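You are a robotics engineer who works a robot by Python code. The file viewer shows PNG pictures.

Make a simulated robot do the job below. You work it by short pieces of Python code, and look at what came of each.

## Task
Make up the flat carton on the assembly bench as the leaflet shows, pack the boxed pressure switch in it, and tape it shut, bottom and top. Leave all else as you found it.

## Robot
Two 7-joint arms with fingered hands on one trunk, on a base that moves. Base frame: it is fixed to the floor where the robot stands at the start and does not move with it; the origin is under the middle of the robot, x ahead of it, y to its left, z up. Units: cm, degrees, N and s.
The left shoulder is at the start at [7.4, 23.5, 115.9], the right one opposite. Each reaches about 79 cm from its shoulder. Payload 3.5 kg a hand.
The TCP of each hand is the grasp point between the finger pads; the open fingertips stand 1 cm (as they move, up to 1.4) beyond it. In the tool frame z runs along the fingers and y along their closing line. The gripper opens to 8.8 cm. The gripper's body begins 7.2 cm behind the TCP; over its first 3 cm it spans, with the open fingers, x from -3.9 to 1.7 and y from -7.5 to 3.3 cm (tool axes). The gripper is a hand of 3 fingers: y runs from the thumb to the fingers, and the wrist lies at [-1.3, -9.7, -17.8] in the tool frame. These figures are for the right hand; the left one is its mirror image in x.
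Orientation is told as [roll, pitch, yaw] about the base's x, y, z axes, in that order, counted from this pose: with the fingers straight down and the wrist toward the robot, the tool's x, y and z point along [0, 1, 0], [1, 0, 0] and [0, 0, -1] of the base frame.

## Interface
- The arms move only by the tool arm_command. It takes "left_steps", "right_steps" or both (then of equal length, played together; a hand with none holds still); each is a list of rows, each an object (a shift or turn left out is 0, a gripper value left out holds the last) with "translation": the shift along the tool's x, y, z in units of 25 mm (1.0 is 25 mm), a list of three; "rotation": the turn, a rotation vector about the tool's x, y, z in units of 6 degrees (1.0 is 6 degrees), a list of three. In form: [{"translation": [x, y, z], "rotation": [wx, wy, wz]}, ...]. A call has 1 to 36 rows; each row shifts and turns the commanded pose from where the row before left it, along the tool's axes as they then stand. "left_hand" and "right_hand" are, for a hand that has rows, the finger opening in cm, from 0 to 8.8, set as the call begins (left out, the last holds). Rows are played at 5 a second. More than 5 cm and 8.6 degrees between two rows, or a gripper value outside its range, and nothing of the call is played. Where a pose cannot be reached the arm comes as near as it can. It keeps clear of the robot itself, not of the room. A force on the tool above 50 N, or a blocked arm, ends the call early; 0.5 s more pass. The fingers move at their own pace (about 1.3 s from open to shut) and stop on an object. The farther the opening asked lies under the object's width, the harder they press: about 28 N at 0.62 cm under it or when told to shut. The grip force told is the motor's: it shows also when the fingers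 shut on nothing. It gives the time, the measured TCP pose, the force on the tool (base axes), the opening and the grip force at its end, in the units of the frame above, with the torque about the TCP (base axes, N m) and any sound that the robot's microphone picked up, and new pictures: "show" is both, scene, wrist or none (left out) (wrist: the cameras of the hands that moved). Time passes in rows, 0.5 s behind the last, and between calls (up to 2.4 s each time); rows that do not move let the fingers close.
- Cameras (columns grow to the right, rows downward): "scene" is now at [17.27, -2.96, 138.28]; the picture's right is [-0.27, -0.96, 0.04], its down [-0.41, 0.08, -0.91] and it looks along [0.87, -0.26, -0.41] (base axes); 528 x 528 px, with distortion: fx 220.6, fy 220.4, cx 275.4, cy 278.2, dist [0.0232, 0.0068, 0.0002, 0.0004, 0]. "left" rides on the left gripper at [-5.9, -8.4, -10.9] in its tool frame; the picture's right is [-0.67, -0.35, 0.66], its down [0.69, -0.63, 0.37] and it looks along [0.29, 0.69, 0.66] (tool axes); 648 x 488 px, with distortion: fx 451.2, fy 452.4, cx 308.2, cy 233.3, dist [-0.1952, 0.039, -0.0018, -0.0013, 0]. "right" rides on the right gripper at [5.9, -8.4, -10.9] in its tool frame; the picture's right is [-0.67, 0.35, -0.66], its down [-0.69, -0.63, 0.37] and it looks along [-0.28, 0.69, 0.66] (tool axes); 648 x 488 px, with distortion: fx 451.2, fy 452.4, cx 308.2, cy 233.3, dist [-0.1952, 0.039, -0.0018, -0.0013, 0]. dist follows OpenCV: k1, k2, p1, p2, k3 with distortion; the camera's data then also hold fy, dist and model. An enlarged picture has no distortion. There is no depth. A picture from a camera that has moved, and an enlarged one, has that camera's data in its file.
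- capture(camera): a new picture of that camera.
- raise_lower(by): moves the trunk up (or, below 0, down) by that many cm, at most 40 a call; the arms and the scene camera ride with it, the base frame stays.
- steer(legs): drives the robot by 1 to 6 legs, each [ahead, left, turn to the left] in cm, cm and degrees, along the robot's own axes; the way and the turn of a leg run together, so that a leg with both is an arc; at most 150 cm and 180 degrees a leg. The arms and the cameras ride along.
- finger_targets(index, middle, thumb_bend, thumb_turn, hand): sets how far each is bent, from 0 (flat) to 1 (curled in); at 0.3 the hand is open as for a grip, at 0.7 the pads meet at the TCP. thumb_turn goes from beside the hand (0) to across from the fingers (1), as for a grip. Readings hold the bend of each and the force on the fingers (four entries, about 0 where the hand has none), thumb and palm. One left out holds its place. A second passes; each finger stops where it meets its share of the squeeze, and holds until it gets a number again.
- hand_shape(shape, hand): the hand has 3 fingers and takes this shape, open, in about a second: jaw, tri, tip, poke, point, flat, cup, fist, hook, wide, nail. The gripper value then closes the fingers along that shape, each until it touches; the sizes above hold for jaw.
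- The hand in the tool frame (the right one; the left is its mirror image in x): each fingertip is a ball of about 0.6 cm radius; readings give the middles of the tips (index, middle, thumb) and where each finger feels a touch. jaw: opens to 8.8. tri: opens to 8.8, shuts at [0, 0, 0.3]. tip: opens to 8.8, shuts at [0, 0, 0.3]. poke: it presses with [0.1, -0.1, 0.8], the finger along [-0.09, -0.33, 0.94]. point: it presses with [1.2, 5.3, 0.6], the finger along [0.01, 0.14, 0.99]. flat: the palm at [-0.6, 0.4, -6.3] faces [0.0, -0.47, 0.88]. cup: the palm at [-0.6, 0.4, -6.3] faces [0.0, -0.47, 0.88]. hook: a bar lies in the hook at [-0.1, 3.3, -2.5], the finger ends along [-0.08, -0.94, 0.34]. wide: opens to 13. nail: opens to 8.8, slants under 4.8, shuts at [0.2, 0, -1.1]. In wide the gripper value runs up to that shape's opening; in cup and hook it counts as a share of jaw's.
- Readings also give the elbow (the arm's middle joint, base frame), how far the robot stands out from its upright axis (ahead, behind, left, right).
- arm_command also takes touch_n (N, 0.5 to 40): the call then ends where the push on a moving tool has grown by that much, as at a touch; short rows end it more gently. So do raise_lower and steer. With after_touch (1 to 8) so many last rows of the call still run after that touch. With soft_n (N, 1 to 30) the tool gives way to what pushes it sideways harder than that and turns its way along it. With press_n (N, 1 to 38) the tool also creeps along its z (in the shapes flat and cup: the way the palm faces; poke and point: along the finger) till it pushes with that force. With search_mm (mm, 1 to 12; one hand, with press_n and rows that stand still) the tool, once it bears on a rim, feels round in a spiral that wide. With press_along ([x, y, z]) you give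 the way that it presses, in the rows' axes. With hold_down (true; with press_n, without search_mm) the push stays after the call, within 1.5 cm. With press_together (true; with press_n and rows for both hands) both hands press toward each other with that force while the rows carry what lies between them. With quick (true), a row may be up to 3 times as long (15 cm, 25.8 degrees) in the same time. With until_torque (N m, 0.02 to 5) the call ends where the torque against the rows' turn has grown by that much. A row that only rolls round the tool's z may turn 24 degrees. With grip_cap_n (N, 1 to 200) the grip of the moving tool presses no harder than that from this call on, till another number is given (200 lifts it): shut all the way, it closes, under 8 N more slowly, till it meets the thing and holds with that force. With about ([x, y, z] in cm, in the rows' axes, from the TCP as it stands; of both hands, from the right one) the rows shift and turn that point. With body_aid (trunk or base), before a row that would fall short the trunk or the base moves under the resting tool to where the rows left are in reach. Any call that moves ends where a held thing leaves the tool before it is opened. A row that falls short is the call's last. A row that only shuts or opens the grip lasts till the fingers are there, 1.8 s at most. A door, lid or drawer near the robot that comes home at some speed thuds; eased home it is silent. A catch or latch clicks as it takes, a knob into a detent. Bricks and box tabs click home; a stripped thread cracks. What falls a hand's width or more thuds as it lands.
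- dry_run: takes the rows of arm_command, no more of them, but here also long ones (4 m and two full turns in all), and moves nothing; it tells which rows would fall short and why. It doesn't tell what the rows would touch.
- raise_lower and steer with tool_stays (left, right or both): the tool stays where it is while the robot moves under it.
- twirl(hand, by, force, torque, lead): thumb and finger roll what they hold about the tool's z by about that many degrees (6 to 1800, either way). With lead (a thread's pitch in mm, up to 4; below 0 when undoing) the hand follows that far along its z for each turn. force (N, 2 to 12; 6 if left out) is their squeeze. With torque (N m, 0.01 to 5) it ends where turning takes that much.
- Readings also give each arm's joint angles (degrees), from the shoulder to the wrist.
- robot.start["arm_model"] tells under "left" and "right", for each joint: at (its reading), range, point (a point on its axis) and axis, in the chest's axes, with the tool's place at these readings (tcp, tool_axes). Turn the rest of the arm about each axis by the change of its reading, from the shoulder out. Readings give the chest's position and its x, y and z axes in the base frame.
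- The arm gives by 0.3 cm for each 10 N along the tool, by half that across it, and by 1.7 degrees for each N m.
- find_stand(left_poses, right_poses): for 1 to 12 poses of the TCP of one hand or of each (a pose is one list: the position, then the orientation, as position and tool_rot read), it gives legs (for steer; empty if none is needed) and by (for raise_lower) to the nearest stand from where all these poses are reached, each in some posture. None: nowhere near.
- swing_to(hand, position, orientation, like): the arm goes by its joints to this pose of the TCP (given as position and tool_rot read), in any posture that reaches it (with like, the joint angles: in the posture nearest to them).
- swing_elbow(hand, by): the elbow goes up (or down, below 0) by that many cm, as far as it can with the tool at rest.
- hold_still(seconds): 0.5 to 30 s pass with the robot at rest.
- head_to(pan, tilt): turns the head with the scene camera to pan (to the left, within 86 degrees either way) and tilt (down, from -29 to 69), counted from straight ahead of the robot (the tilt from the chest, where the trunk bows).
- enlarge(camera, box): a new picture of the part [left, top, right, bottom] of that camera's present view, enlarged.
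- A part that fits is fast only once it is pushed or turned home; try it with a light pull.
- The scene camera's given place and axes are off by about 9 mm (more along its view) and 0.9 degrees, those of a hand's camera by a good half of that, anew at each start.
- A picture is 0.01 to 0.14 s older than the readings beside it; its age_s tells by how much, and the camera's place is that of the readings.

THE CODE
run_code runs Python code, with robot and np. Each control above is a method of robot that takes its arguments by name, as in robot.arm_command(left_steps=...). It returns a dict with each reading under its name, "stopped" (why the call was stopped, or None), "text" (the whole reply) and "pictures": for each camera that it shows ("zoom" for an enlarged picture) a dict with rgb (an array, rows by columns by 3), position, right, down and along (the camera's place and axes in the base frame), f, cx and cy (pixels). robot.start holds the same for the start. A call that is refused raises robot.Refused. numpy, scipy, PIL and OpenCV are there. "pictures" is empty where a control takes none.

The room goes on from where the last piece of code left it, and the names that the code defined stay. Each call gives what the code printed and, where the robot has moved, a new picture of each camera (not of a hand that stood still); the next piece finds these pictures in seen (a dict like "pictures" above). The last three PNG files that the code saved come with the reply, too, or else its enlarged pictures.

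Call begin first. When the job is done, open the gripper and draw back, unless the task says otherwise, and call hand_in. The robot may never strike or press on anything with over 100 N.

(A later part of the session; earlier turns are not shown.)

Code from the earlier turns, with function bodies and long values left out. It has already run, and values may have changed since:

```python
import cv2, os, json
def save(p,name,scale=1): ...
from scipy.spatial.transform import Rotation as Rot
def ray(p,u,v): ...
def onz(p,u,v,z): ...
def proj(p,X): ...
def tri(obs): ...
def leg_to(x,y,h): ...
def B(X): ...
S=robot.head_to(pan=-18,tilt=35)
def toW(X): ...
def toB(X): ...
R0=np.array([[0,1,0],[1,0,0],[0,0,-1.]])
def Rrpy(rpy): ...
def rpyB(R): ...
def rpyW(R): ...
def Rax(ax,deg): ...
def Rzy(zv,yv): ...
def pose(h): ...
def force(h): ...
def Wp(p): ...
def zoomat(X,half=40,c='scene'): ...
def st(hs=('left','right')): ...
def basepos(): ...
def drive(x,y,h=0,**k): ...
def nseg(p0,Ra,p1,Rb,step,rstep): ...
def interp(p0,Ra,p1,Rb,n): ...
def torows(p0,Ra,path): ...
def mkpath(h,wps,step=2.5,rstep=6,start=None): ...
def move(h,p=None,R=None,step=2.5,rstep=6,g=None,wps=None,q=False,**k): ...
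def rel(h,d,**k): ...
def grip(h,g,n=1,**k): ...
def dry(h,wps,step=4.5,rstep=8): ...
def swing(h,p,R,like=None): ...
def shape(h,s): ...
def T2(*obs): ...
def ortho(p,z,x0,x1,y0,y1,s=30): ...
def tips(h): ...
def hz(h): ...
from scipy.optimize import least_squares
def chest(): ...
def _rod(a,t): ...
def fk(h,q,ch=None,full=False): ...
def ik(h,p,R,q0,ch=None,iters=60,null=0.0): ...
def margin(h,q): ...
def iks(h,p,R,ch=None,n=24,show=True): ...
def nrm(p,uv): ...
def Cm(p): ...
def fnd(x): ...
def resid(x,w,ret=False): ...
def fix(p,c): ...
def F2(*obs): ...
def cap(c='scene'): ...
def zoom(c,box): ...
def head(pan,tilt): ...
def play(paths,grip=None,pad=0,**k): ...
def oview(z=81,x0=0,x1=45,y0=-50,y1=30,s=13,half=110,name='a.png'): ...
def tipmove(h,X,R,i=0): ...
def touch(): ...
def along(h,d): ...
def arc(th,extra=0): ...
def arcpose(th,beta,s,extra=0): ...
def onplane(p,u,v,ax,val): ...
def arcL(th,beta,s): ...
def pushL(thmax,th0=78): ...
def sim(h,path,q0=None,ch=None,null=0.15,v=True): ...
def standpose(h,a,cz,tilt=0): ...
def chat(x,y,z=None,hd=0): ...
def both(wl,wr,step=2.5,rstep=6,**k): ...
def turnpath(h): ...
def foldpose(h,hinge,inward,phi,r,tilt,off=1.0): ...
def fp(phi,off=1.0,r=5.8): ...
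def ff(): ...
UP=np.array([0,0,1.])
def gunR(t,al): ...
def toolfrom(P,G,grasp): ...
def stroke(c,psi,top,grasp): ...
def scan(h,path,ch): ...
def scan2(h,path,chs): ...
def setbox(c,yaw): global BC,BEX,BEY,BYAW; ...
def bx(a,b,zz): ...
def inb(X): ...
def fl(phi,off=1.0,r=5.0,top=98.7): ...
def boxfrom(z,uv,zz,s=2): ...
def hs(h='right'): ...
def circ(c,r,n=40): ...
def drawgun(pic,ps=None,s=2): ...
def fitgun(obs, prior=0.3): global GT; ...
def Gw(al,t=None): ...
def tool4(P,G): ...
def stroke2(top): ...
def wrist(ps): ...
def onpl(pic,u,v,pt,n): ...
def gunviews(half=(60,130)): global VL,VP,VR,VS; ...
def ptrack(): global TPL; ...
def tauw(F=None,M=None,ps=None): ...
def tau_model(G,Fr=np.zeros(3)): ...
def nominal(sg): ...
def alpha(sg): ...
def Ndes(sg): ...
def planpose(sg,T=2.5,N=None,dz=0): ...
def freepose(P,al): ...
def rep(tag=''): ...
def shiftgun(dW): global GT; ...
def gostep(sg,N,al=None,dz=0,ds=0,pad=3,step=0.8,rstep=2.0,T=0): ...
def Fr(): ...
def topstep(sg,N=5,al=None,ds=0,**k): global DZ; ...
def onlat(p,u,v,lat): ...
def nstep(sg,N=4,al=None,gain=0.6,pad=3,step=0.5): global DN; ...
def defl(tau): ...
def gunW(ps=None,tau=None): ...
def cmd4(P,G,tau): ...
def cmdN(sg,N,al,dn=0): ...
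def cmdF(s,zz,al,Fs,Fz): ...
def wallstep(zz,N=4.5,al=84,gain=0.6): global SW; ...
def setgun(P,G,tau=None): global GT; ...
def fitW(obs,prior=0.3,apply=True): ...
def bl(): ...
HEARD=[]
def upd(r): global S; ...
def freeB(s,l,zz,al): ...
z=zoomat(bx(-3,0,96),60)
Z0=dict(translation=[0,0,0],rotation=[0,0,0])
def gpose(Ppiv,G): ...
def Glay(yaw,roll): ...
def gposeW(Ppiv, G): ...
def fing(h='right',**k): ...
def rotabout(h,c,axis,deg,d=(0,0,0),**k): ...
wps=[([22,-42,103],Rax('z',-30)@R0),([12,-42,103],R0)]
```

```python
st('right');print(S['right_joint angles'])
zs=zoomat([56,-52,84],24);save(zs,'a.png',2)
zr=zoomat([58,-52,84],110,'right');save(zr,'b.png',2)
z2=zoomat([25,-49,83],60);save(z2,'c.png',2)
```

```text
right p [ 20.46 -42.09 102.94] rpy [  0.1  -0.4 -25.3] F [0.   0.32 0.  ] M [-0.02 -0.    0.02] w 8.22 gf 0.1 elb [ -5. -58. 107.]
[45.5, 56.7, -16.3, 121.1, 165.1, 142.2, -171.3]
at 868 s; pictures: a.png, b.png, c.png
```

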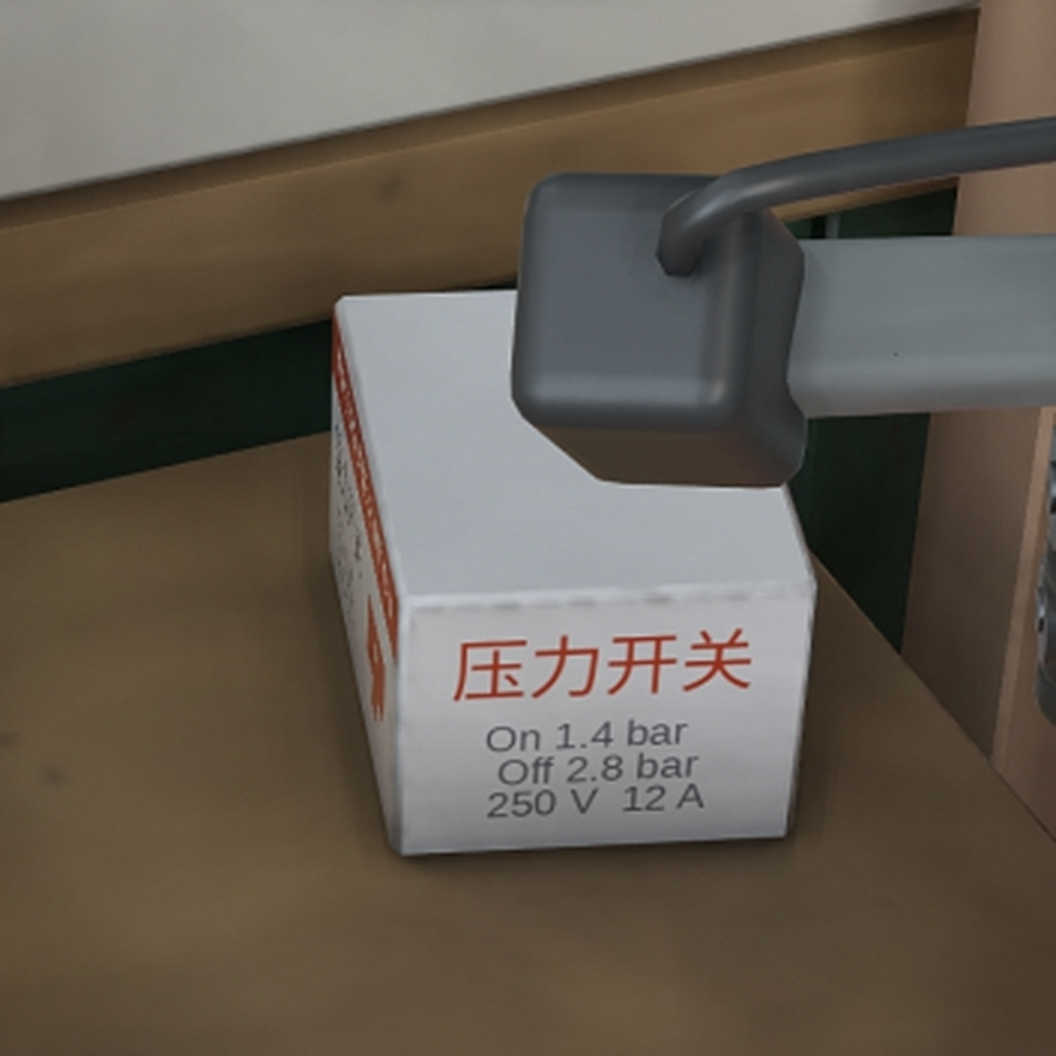

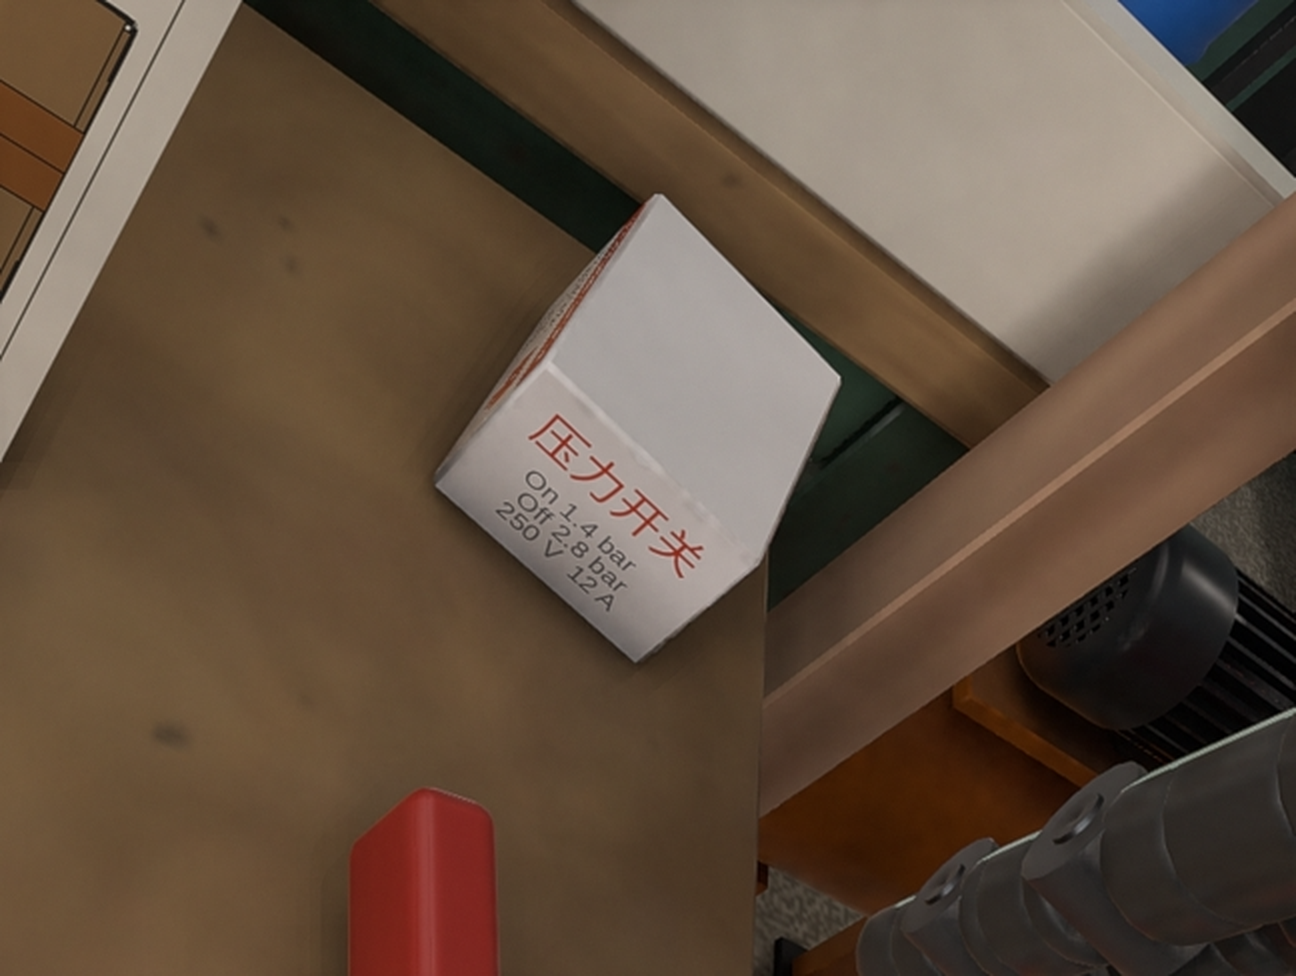

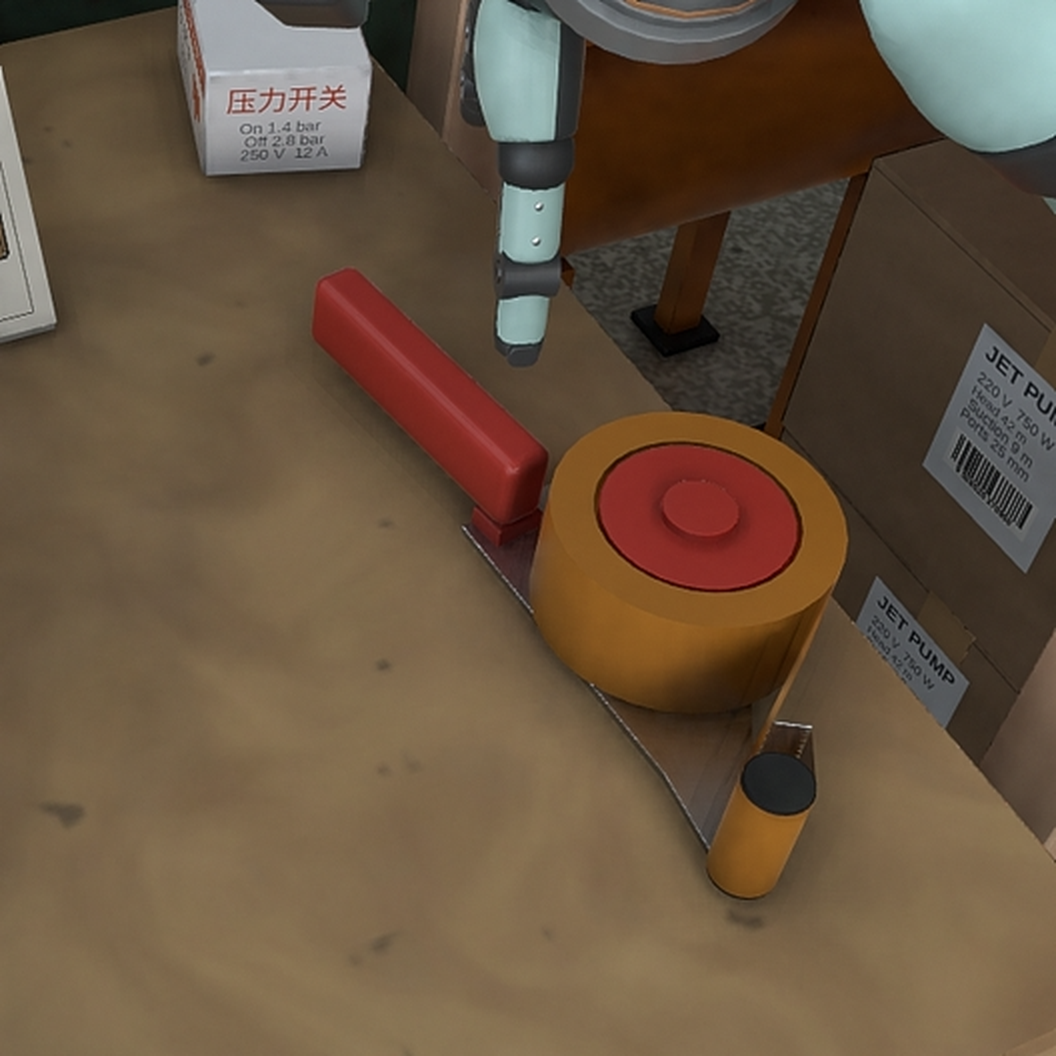

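```python
def pz(p,u,v,zz,s=2): return onz(p,(u+.5)/s-.5,(v+.5)/s-.5,zz)
obsS=[(zs,(-1,1,0),(399,856)),(zs,(-1,-1,0),(787,836)),(zs,(-1,1,1),(403,598)),(zs,(-1,-1,1),(818,582)),(zs,(1,1,1),(337,297)),(zs,(1,1,0),(329,555)),
      (zr,(-1,1,0),(434,484)),(zr,(-1,-1,0),(638,664)),(zr,(-1,1,1),(548,365)),(zr,(-1,-1,1),(758,562)),(zr,(1,1,1),(657,192)),(zr,(1,-1,1),(842,378))]
def f(x):
    r=[]
    for pic,(a,b,c),uv in obsS:
        X=np.array([x[0],x[1],80])+Rax('z',x[2])@[a*x[3]/2,b*x[4]/2,c*x[5]]
        r+=list((proj(pic,X)[0]-((np.array(uv)+.5)/2-.5))*np.linalg.norm(X-pic['position'])/pic['f'])
    return r
o=least_squares(f,[56.7,-52.8,-16,9.6,7.4,6]);print(o.x,o.fun.round(2));SWB=o.x
print('gun roller',pz(z2,779,784,85.6),'hub',pz(z2,700,507,85.79),'handle end',pz(z2,338,276,84.7))
print('bench back edge',pz(zr,245,5,80),pz(zr,595,252,80),pz(zs,0,500,80),'right edge',pz(zr,767,570,80),pz(zr,757,900,80))
print('leaflet corner',pz(z2,55,328,80))
# stand's leg and back board from two rays
for uvs,uvr in [((978,8),(1050,385)),((953,190),(970,447))]:
    print(tri([(zs,uvs[0]/2,uvs[1]/2),(zr,uvr[0]/2,uvr[1]/2)]) if False else '')
```

```text
[ 56.74 -52.65 -15.72   9.75   7.36   5.42] [-0.04 -0.01 -0.01 -0.03  0.03  0.02 -0.09 -0.04 -0.04  0.04  0.03 -0.05 -0.04  0.06  0.    0.04 -0.01 -0.03  0.08  0.03  0.03  0.02 -0.02  0.01]
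gun roller [ 10.31 -49.31  85.6 ] hub [ 21.76 -53.54  85.79] handle end [ 39.25 -47.58  84.7 ]
bench back edge [ 66.19 -39.65  80.  ] [ 66.46 -51.72  80.  ] [ 66.35 -44.97  80.  ] right edge [ 57.79 -59.34  80.  ] [ 45.23 -59.62  80.  ]
leaflet corner [ 45.59 -37.6   80.  ]


at 868 s; pictures: none, as the robot has not moved
```

```python
drive(-32,3)
p0=pose('right')[0];print(p0)
sol=iks('right',p0+[-2,0,5],R0)
RS=Rax('z',SWB[2])@Rax('y',-10)@R0
print(RS[:,2])
pS=np.array([SWB[0],SWB[1],82.8])
def poseB(p,R): return list(toB(p))+list(rpyB(R))
```

```text
base [-31.79   3.4    0.2 ] None
[ 17.34 -26.44 102.89]
right [ 70.  92. -49. 123.  99. -84.  79.] margin 21 elbow [-15. -48. 123.]
right [  92.   95.  -76.  124. -125.   74. -144.] margin 20 elbow [-15. -47. 127.]
right [-28. 133.  35. 117. 102. -49.  70.] margin 14 elbow [-17. -42. 135.]
right [ 112.  -23.   99.  124.  -24. -114.  -38.] margin 0 elbow [ -2.  -1. 120.]
right [110. -23.  97. 124.  81. 116.  66.] margin 0 elbow [ -2.  -1. 119.]
[ 0.17 -0.05 -0.98]
at 870 s; pictures: scene, right, left
```

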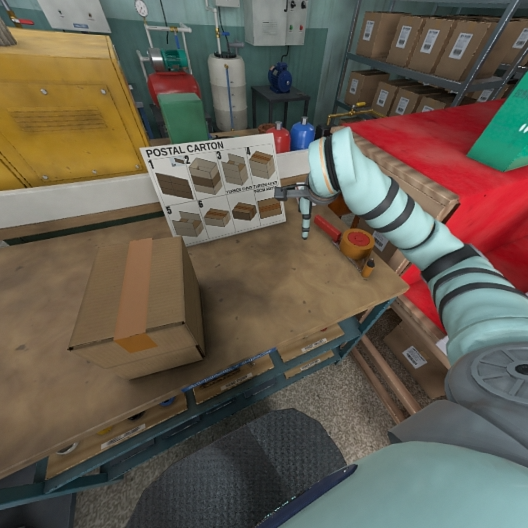

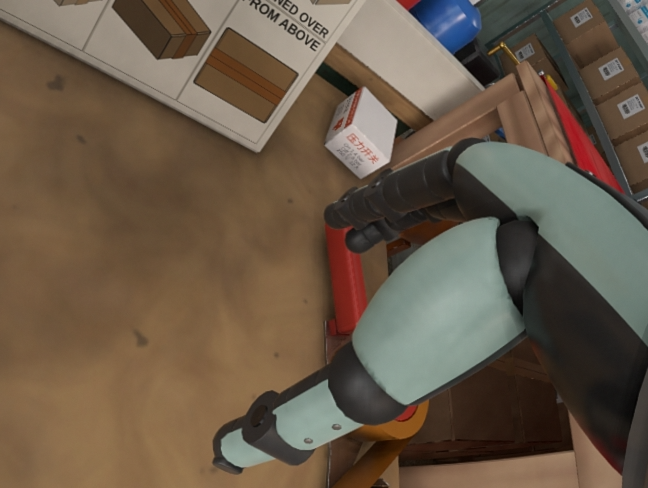

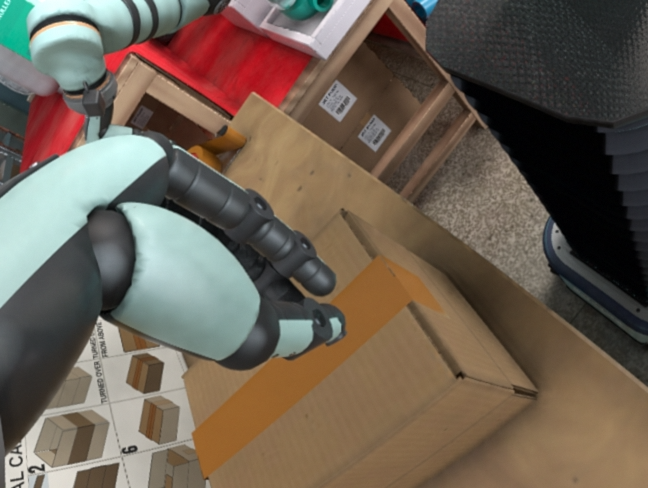

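```python
print(chest()[0],basepos())
for b in [(-29,-22,25,116.9),(-29,-22,25,108),(-29,-26,35,110),(-29,-20,15,108)]:
    print(b);ch=chat(b[0],b[1],b[3],b[2]);iks('right',pS,RS,ch=ch,n=12)
r=robot.find_stand(right_poses=[toB(pS).tolist()+rpyB(RS).tolist(),toB(pS+UP*8).tolist()+rpyB(RS).tolist()]);print(r['text'])
```

```text
[-31.02   3.37 116.95] [-31.79   3.4    0.2 ]
(-29, -22, 25, 116.9)
(-29, -22, 25, 108)
(-29, -26, 35, 110)
right [  68.   76.  -95.   44. -112.   33. -129.] margin 42 elbow [ 18. -53. 109.]
right [ 46.  43.  37.  43.  15. -63.  29.] margin 41 elbow [ 16. -47.  96.]
right [ 45.  69. -33.  43.  60. -51.  58.] margin 41 elbow [ 16. -54. 103.]
right [ 74.  34. 107.  44. 113.  45. 143.] margin 29 elbow [ 19. -38. 103.]
(-29, -20, 15, 108)
legs: [[0.0, -37.5, 0.0], [0.0, 0.0, 30.0]]
by: -20.0
at 870 s; pictures: scene
```

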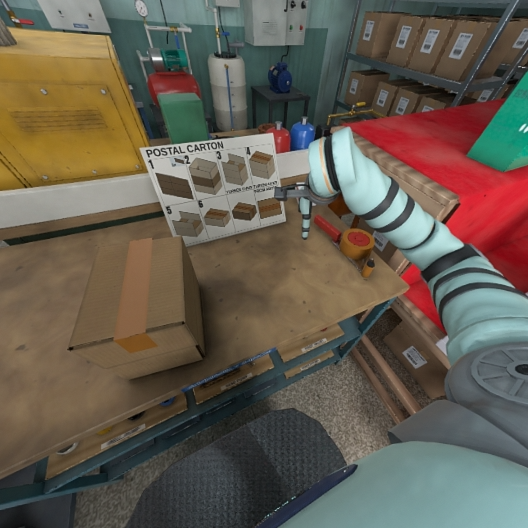

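```python
Rc=Rax('z',-35)@RS;pc=np.array([20,-38,104.])
q,e,ps=ik('right',pc,Rc,np.array([46,43,37,60,15,-63,29.]),None,60,0.1);print(q.round(0),e,ps[3])
swing('right',pc,Rc,like=q);print(S['right_joint angles'])
```

```text
[  55.   -3.   38.  111.   -3. -120.   42.] 0.0015328498581573514 [ -2.75 -16.59  97.91]
right p [ 19.94 -37.89 103.92] rpy [  0.   -9.8 -50.8] F [ 0.12 -0.25  0.  ] M [ 0.01 -0.    0.01] w 8.22 gf 0.0 elb [-11. -47. 114.]
[50.1, 73.9, -29.5, 112.0, 85.8, -130.4, 131.0]
at 876 s; pictures: scene, right
```

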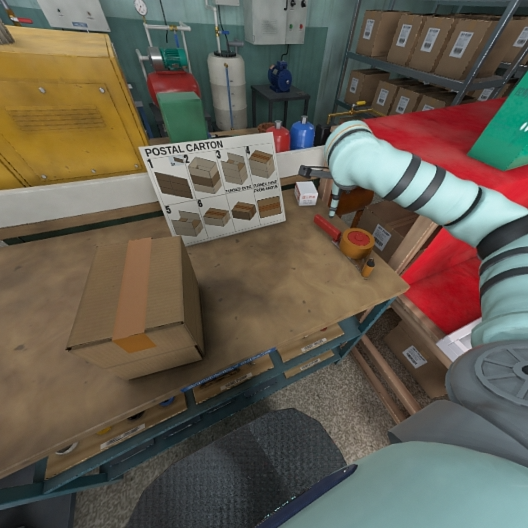

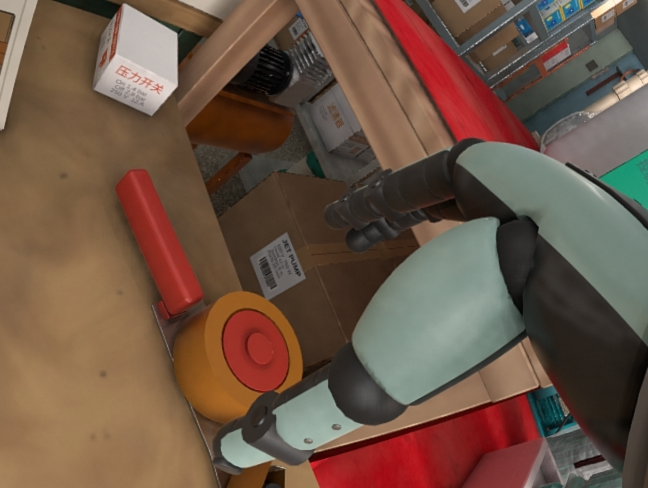

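```python
upd(robot.swing_elbow(hand='right',by=-10));st('right')
drive(-32,-14,20);drive(-31.5,-27,35);st()
upd(robot.raise_lower(by=-7));st();print(chest()[0],S['right_joint angles'])
shape('right','wide');print(S['right_fingertips'],S['right_gripper_width'])
wps=[(pS+[-10,1,12],RS),(pS+[0,0,8],RS),(pS,RS)]
dry('right',wps);sim('right',mkpath('right',wps))
head(-45,35)
```

```text
right p [ 19.98 -37.9  103.95] rpy [  0.2  -9.6 -50.7] F [0.74 0.91 0.4 ] M [-0.04  0.01 -0.01] w 8.22 gf 0.1 elb [ -9. -42. 104.]
base [-32.16 -13.58  20.  ] None
base [-31.81 -27.41  34.9 ] None
left p [-11.79   9.34 113.94] rpy [  0.3   0.2 -64.3] F [-1.04  0.04  0.  ] M [ 0.01 -0.03  0.  ] w 0.36 gf 0.1 elb [-41.  26. 120.]
right p [ 34.53 -31.19 103.97] rpy [  0.   -9.8 -15.7] F [-0.64 -0.63 -0.3 ] M [-0.01 -0.02  0.02] w 8.22 gf 0.0 elb [ 13. -51. 104.]
left p [-11.94   9.53 107.08] rpy [  0.4   0.2 -64.3] F [ 0.29  0.85 -1.1 ] M [ 0.02 -0.02 -0.01] w 0.36 gf 0.0 elb [-40.  27. 114.]
right p [ 34.62 -31.2   97.06] rpy [  0.1  -9.9 -15.8] F [0.54 0.34 0.5 ] M [ 0.01  0.02 -0.03] w 8.22 gf 0.0 elb [ 16. -56. 107.]
[-28.83 -25.17 109.53] [49.9, 79.4, -24.6, 118.3, 90.6, -132.5, 135.4]
[[0.48, 6.9, -1.09], [-1.0, 6.76, -0.89], [0.01, -7.03, -1.17]] 12.66
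every row is in reach
right fingertips at the last pose, as now bent (base frame): [[274.2, -73.7, 85.0], [274.2, -75.2, 84.8], [260.5, -75.0, 82.7]]
right worst err 0.01 min margin 28 end q [ 47.  68. -23.  42.  57. -53.  53.] elbow [ 16. -53. 102.]
at 884 s; pictures: scene, right, left
```

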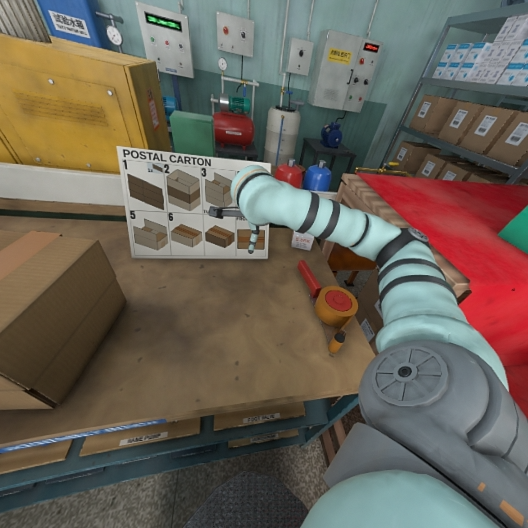

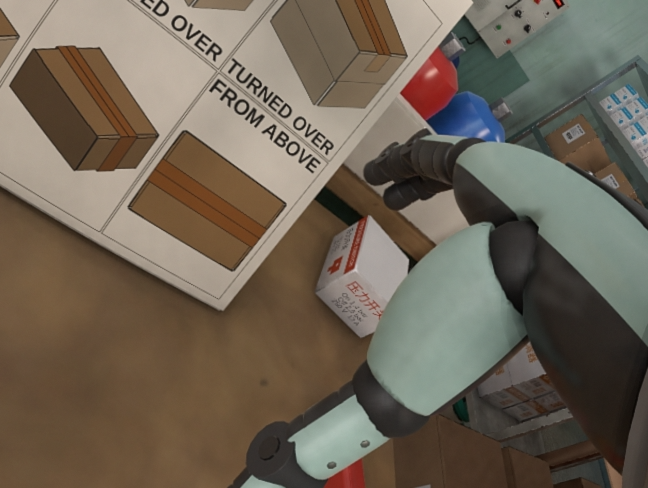

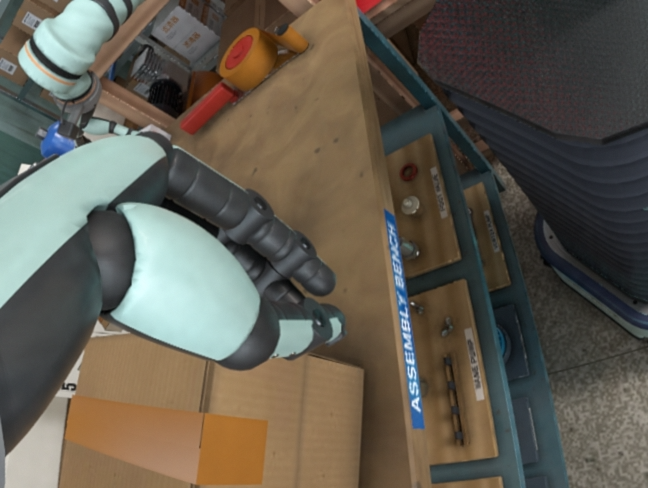

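```python
upd(robot.swing_elbow(hand='right',by=-8));st('right')
wps=[([41,-44,96],RS),(pS+[-6,1,10],RS),(pS+[0,0,7],RS)]
o=sim('right',mkpath('right',wps));print([x[2][3].round(0).tolist() for x in o])
if min(x[2][3][1] for x in o)>-59:
    move('right',wps=wps,step=2,pad=2,touch_n=6);print(tips('right'))
def drawbox(pic,x,s=2):
    im=cv2.resize(pic['rgb'],None,fx=s,fy=s,interpolation=cv2.INTER_CUBIC)
    for c in [0,1]:
        X=np.array([np.array([x[0],x[1],80])+Rax('z',x[2])@[a*x[3]/2,b*x[4]/2,c*x[5]] for a,b in [(-1,-1),(-1,1),(1,1),(1,-1)]])
        cv2.polylines(im,[((proj(pic,X)+.5)*s-.5).round().astype(np.int32)],True,(0,255,0),1)
    return im
save(drawbox(cap('right'),SWB),'a.png')
```

```text
right p [ 34.56 -31.23  97.02] rpy [  0.1  -9.8 -15.8] F [ 0.82 -0.39  0.5 ] M [ 0.05  0.02 -0.01] w 12.92 gf 0.0 elb [ 15. -54. 100.]
right worst err 0.02 min margin 28 end q [ 49.  73. -18.  48.  61. -64.  54.] elbow [ 16. -55. 104.]
[[14.0, -57.0, 104.0], [13.0, -59.0, 108.0], [12.0, -61.0, 110.0], [11.0, -62.0, 112.0], [10.0, -63.0, 113.0], [10.0, -63.0, 114.0], [10.0, -63.0, 113.0], [10.0, -63.0, 112.0], [10.0, -63.0, 111.0], [11.0, -63.0, 110.0], [11.0, -62.0, 109.0], [12.0, -61.0, 108.0], [13.0, -59.0, 106.0], [14.0, -57.0, 105.0], [16.0, -55.0, 104.0]]
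at 885 s; pictures: scene, a.png
```

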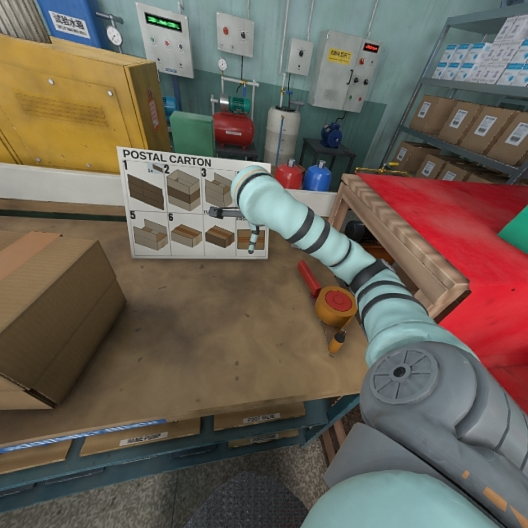

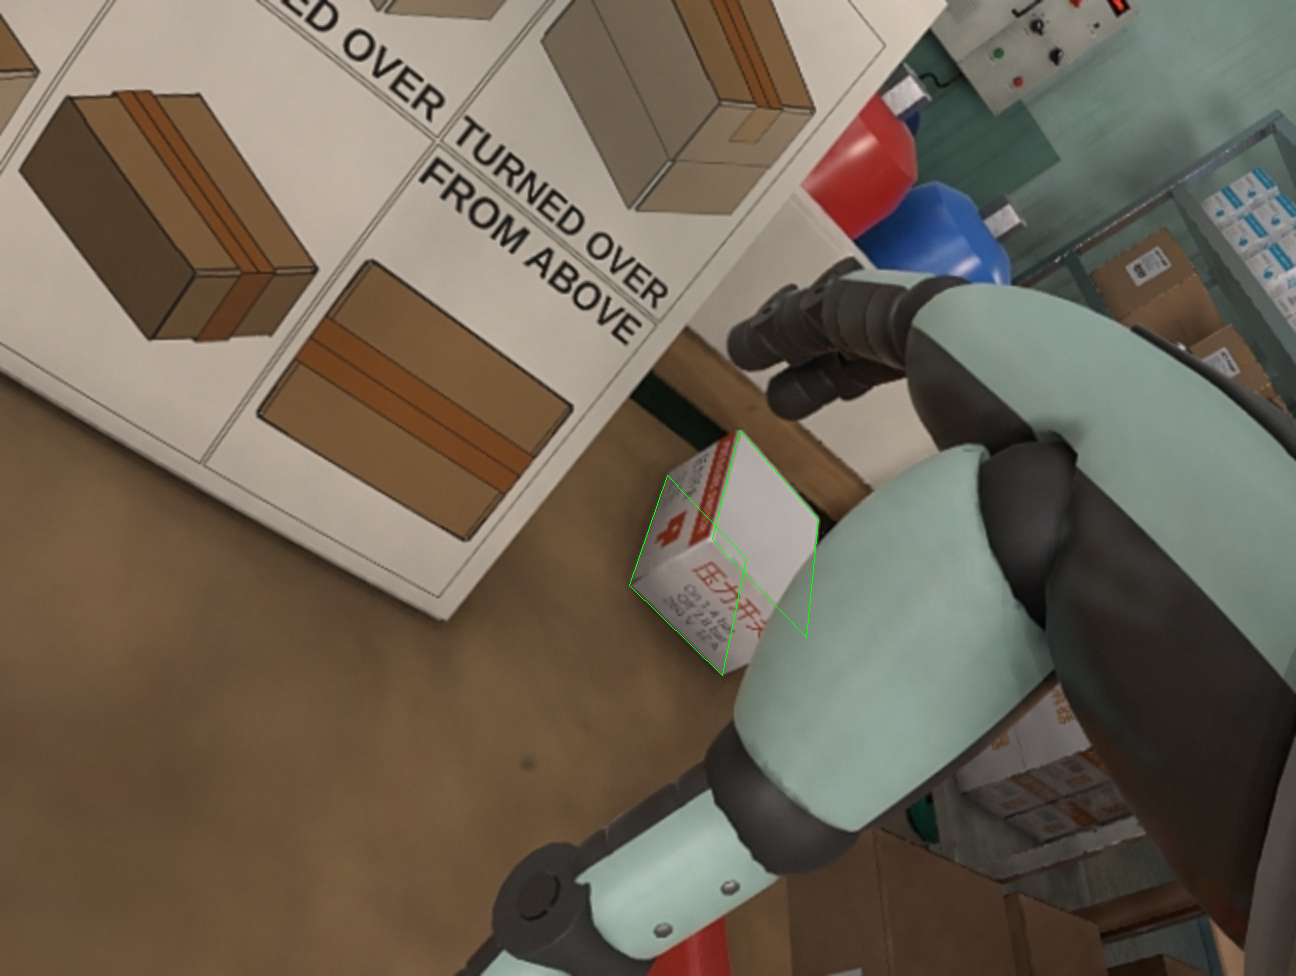

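```python
def elb(h='right'): return toW(S[h+'_elbow'])
def guarded(wps,h='right',ymin=-56,zlow=96,**k):
    path=mkpath(h,wps,5,10)
    for p,R in path:
        move(h,p,R,q=True,**k);e=elb(h);print('  ',pose(h)[0].round(1),'elb',e.round(0),S['stopped'] or '')
        if S['stopped']: return False
        if e[1]<ymin and e[2]>zlow+1:
            upd(robot.swing_elbow(hand=h,by=float(max(zlow-e[2],-8))));print('   swung',elb(h).round(0))
        if elb(h)[1]<-61: print('elbow too far');return False
    return True
upd(robot.swing_elbow(hand='right',by=-4));print(elb())
if guarded([([42,-42,95],RS),(pS+[-6,1.5,10],RS),(pS+[0,0,7],RS)],touch_n=6): print(tips('right'))
save(drawbox(cap('right'),SWB),'a.png')
```

```text
[ 14.58 -50.81  95.7 ]
   [ 37.1 -34.8  96.4] elb [ 13. -53.  95.] 
   [ 39.5 -38.3  95.8] elb [ 13. -55.  96.] 
   [ 42.  -42.   94.9] elb [ 12. -58.  96.] 
   [ 44.8 -45.1  94.2] elb [ 11. -58.  97.] 
   [ 47.7 -48.4  93.4] elb [ 12. -59.  98.] 
   swung [ 12. -56.  96.]
   [ 50.9 -50.8  93.1] elb [ 13. -56.  97.] 
   swung [ 13. -55.  96.]
   [ 53.7 -52.2  91.2] elb [ 14. -54.  97.] 
   [ 56.8 -52.6  90.1] elb [ 16. -52. 100.] 
[[ 63.4  -54.02  92.52]
 [ 63.07 -55.42  92.43]
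 [ 50.03 -50.74  90.14]]
at 904 s; pictures: scene, right, a.png
```

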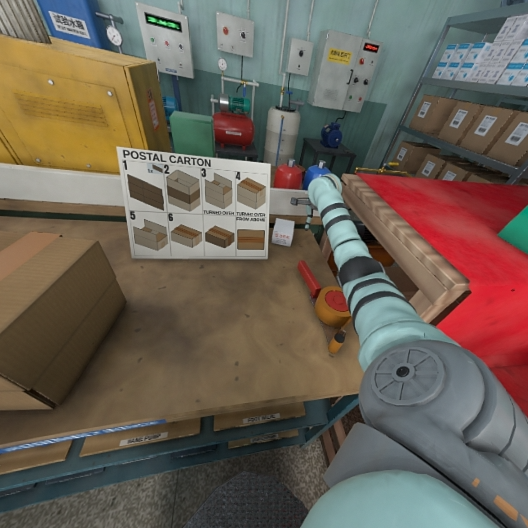

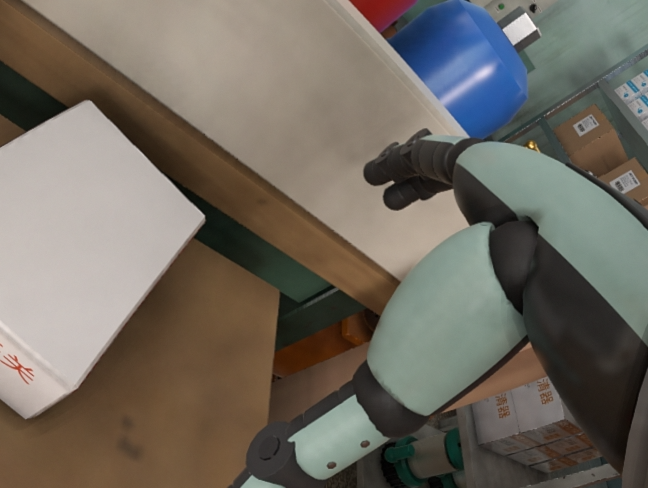

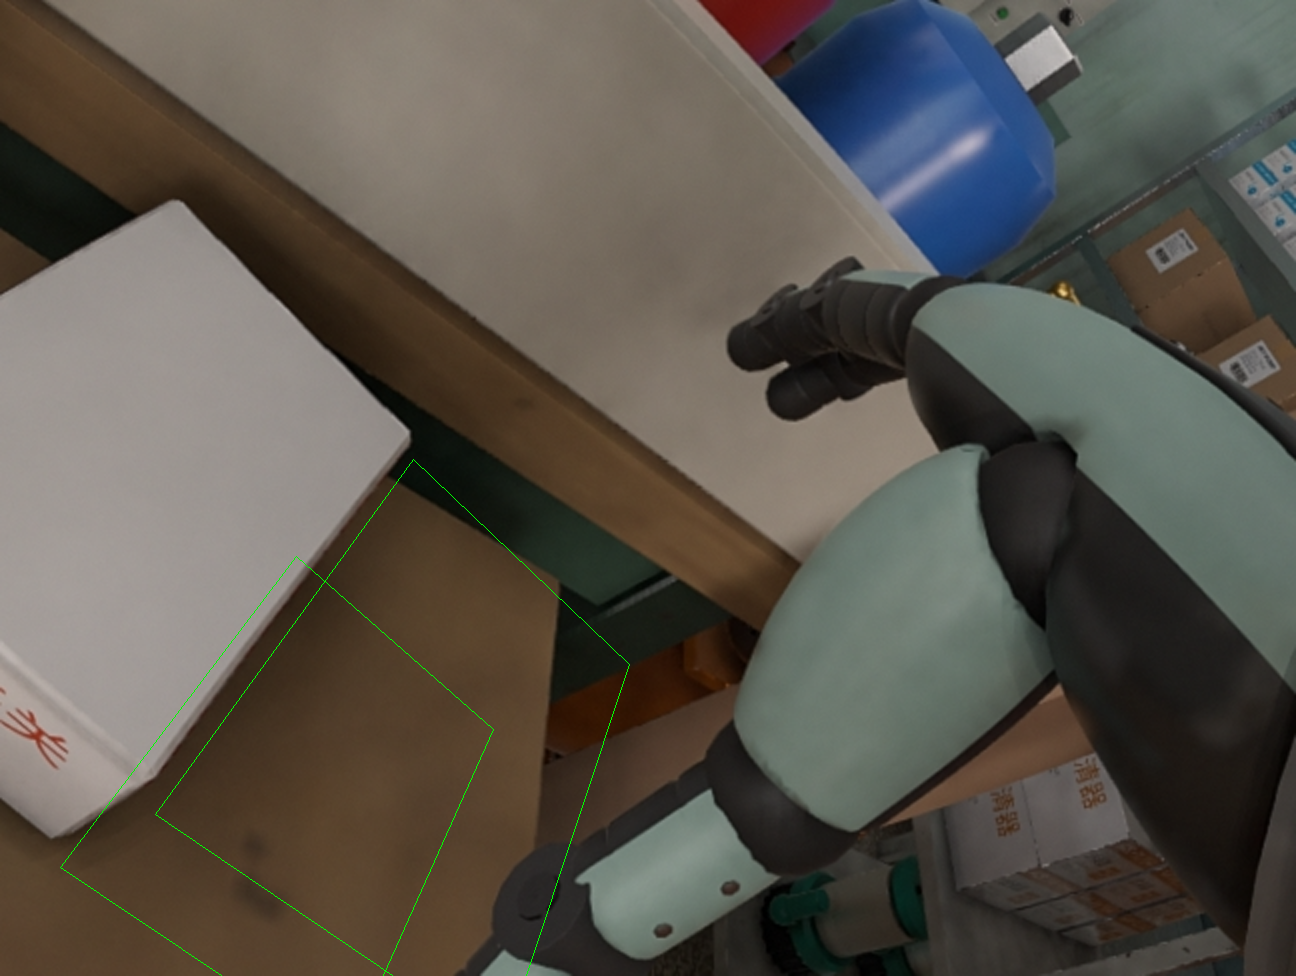

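```python
print(HEARD)
zs=zoomat([58,-45,84],26);save(zs,'a.png',2)
zr=cap('right');save(zr,'b.png',2)
```

```text
[]
at 904 s; pictures: a.png, b.png
```

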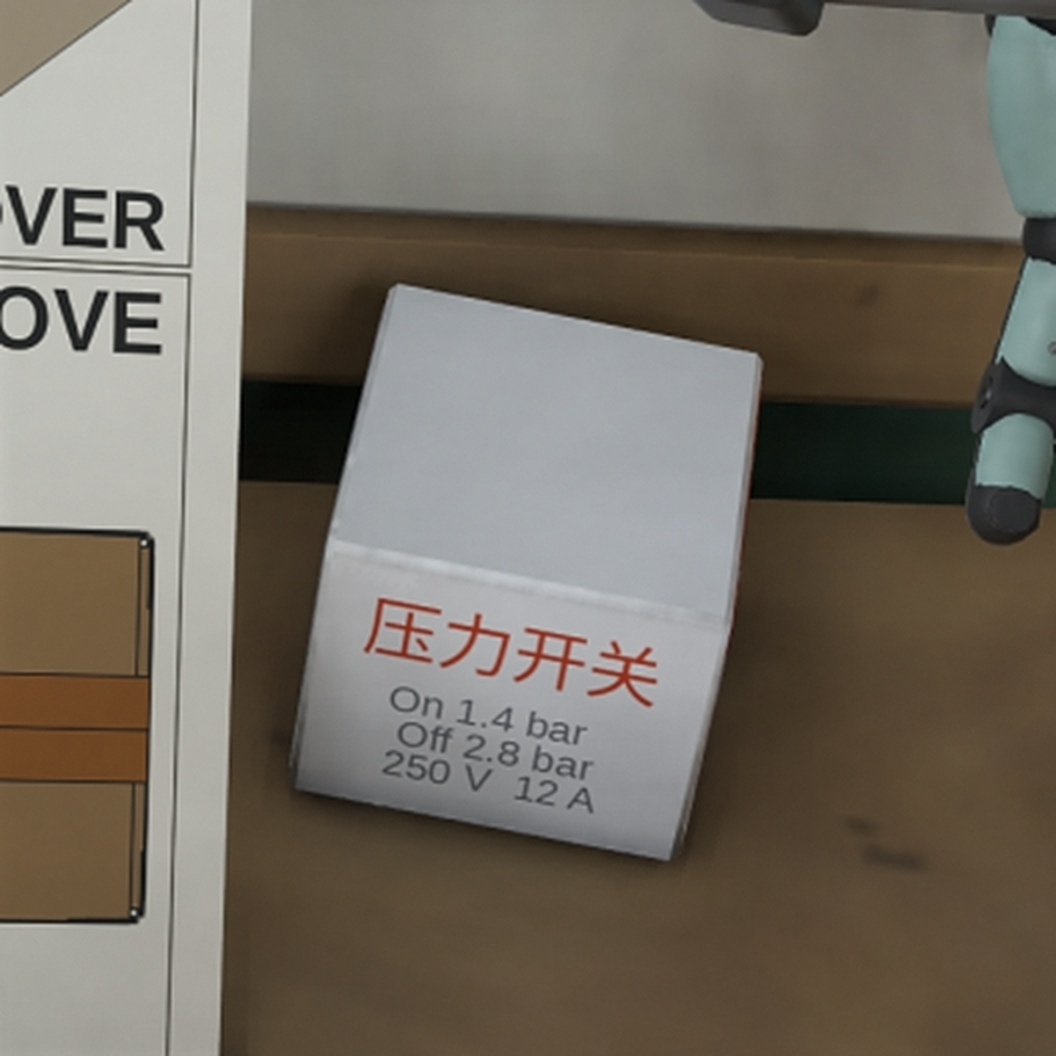

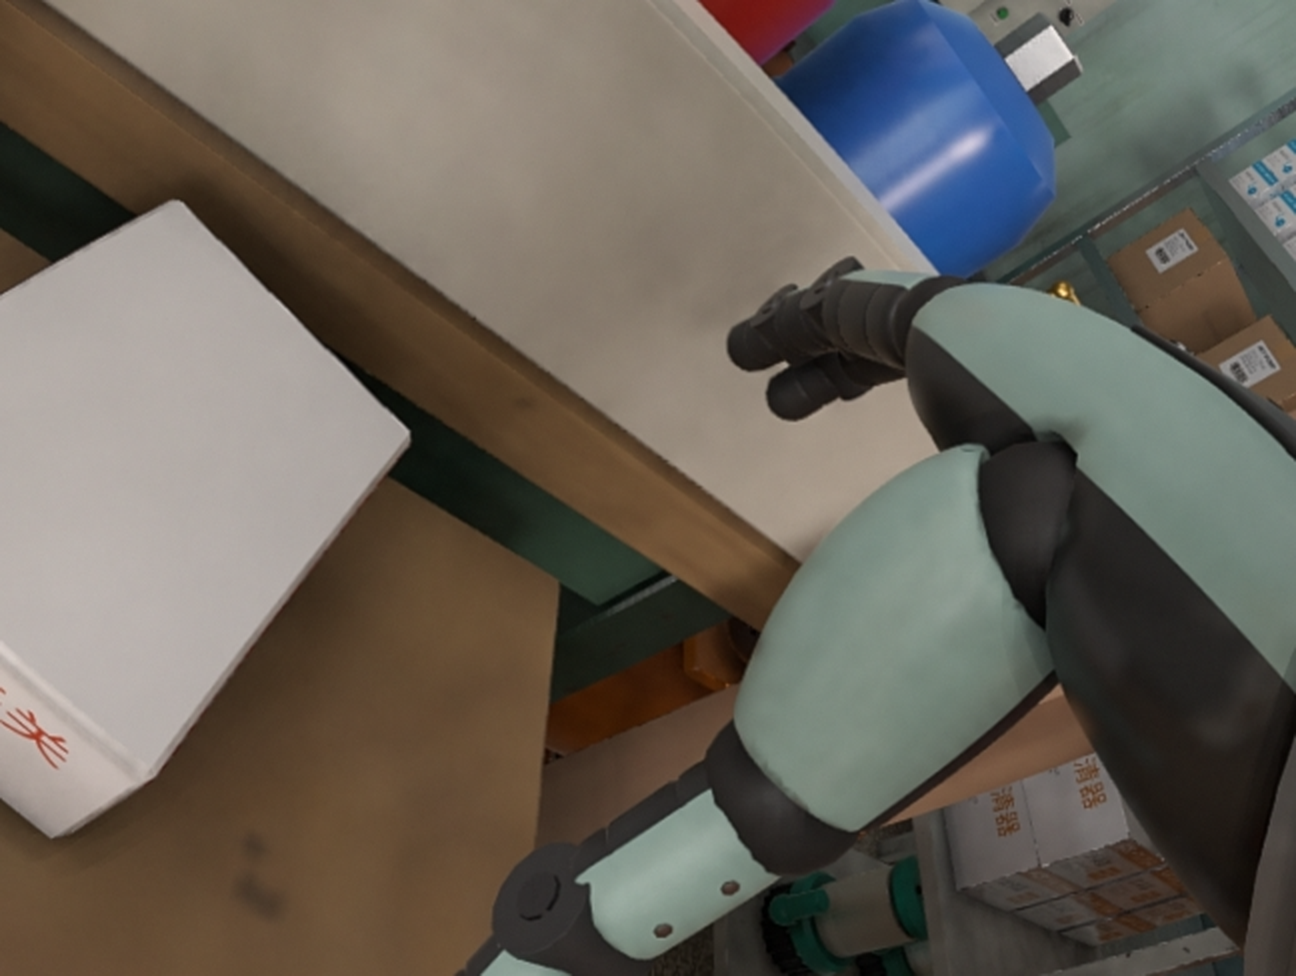

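```python
obsS=[(zs,(-1,1,0),(293,789)),(zs,(-1,-1,0),(677,862)),(zs,(-1,1,1),(331,541)),(zs,(-1,-1,1),(728,624)),(zs,(1,1,1),(393,283)),(zs,(1,-1,1),(763,355)),
      (zr,(-1,-1,0),(53,840)),(zr,(-1,-1,1),(152,775)),(zr,(1,1,1),(177,198)),(zr,(1,-1,1),(412,437))]
o=least_squares(lambda x:f(np.r_[x,SWB[3:]]),[58,-44,-20]);print(o.x,o.fun.round(2));SWB=np.r_[o.x,SWB[3:]]
full=cap('scene')
# leaflet's right edge
for uv in [(219,1050),(248,5)]: print('leaflet edge on y=-37.6',onplane(zs,uv[0]/2,uv[1]/2,1,-37.6))
for yaw,tilt,lean in [(SWB[2],10,0),(SWB[2],10,15),(SWB[2]+6,10,20),(SWB[2]+6,10,25)]:
    R=Rax('z',yaw)@Rax('x',lean)@Rax('y',-tilt)@R0;p=np.array([SWB[0],SWB[1],82.5])
    print(yaw,lean,'cam',p+R@[5.9,-8.4,-10.9],'wrist',p+R@[-1.3,-9.7,-17.8],'thumb',p+R@[0,-7,-1.1],'fing',p+R@[0,7,-1])
```

```text
[ 59.19 -45.35 -15.97] [-0.01 -0.09 -0.08 -0.08  0.02 -0.05  0.03 -0.16  0.03 -0.03 -0.05 -0.05  0.07  0.02 -0.04  0.1  -0.09  0.12 -0.06  0.08]
leaflet edge on y=-37.6 [ 45.72 -37.6   81.4 ]
leaflet edge on y=-37.6 [ 55.22 -37.6   95.64]
-15.970277256528398 0 cam [ 51.04 -36.88  91.78] wrist [ 46.68 -43.12  98.35] thumb [ 52.38 -43.4   82.37] fing [ 65.65 -47.2   84.7 ]
-15.970277256528398 15 cam [ 50.32 -39.38  92.99] wrist [ 45.56 -47.02  97.47] thumb [ 52.39 -43.37  82.37] fing [ 65.49 -47.75  84.63]
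-9.970277256528398 20 cam [ 49.59 -41.25  93.23] wrist [ 45.59 -49.7   96.94] thumb [ 52.22 -44.08  82.38] fing [ 65.68 -47.26  84.57]
-9.970277256528398 25 cam [ 49.43 -42.19  93.4 ] wrist [ 45.37 -50.92  96.31] thumb [ 52.22 -44.07  82.38] fing [ 65.65 -47.43  84.49]
at 904 s; pictures: none, as the robot has not moved
```

```python
print('back wood',tri([(zs,868/2,293/2),(zr,523/2,403/2)]))
RS=Rax('z',SWB[2])@Rax('y',-8)@Rax('x',24)@R0
ex=Rax('z',SWB[2])@[1,0,0];ey=Rax('z',SWB[2])@[0,1,0]
pS=np.array([SWB[0],SWB[1],82.3])-0.4*ey-0.3*ex
print('cam',pS+RS@[5.9,-8.4,-10.9],'wrist',pS+RS@[-1.3,-9.7,-17.8],'thumb',pS+RS@[0,-7,-1.1],'fing',pS+RS@[0.5,7,-1],pS+RS@[-1,7,-1])
wps=[(pS-RS[:,2]*7,RS),(pS,RS)]
dry('right',wps);sim('right',mkpath('right',wps))
move('right',*wps[0],step=1.5,rstep=4,touch_n=5,pad=2)
save(drawbox(cap('right'),SWB),'a.png');save(drawbox(zoomat([56,-45,88],45),SWB),'b.png')
```

```text
back wood (array([ 68.97, -54.39,  83.47]), [0.0, 0.0])
cam [ 49.4  -41.97  93.37] wrist [ 45.13 -50.51  96.53] thumb [ 51.87 -44.14  82.32] fing [ 65.32 -47.47  84.38] [ 65.02 -48.81  83.78]
every row is in reach
right fingertips at the last pose, as now bent (base frame): [[274.0, -67.0, 84.4], [274.3, -68.3, 83.7], [260.2, -68.1, 82.2]]
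right worst err 0.0 min margin 29 end q [ 51.  51.  22.  31.  49. -50.  27.] elbow [ 17. -48.  98.]
right p [ 57.16 -47.99  88.36] rpy [ 23.4  -8.2 -16.2] F [0.51 0.56 0.  ] M [ 0.02 -0.02  0.  ] w 12.92 gf 0.0 elb [ 15. -52.  97.]
at 907 s; pictures: scene, right, a.png, b.png
```

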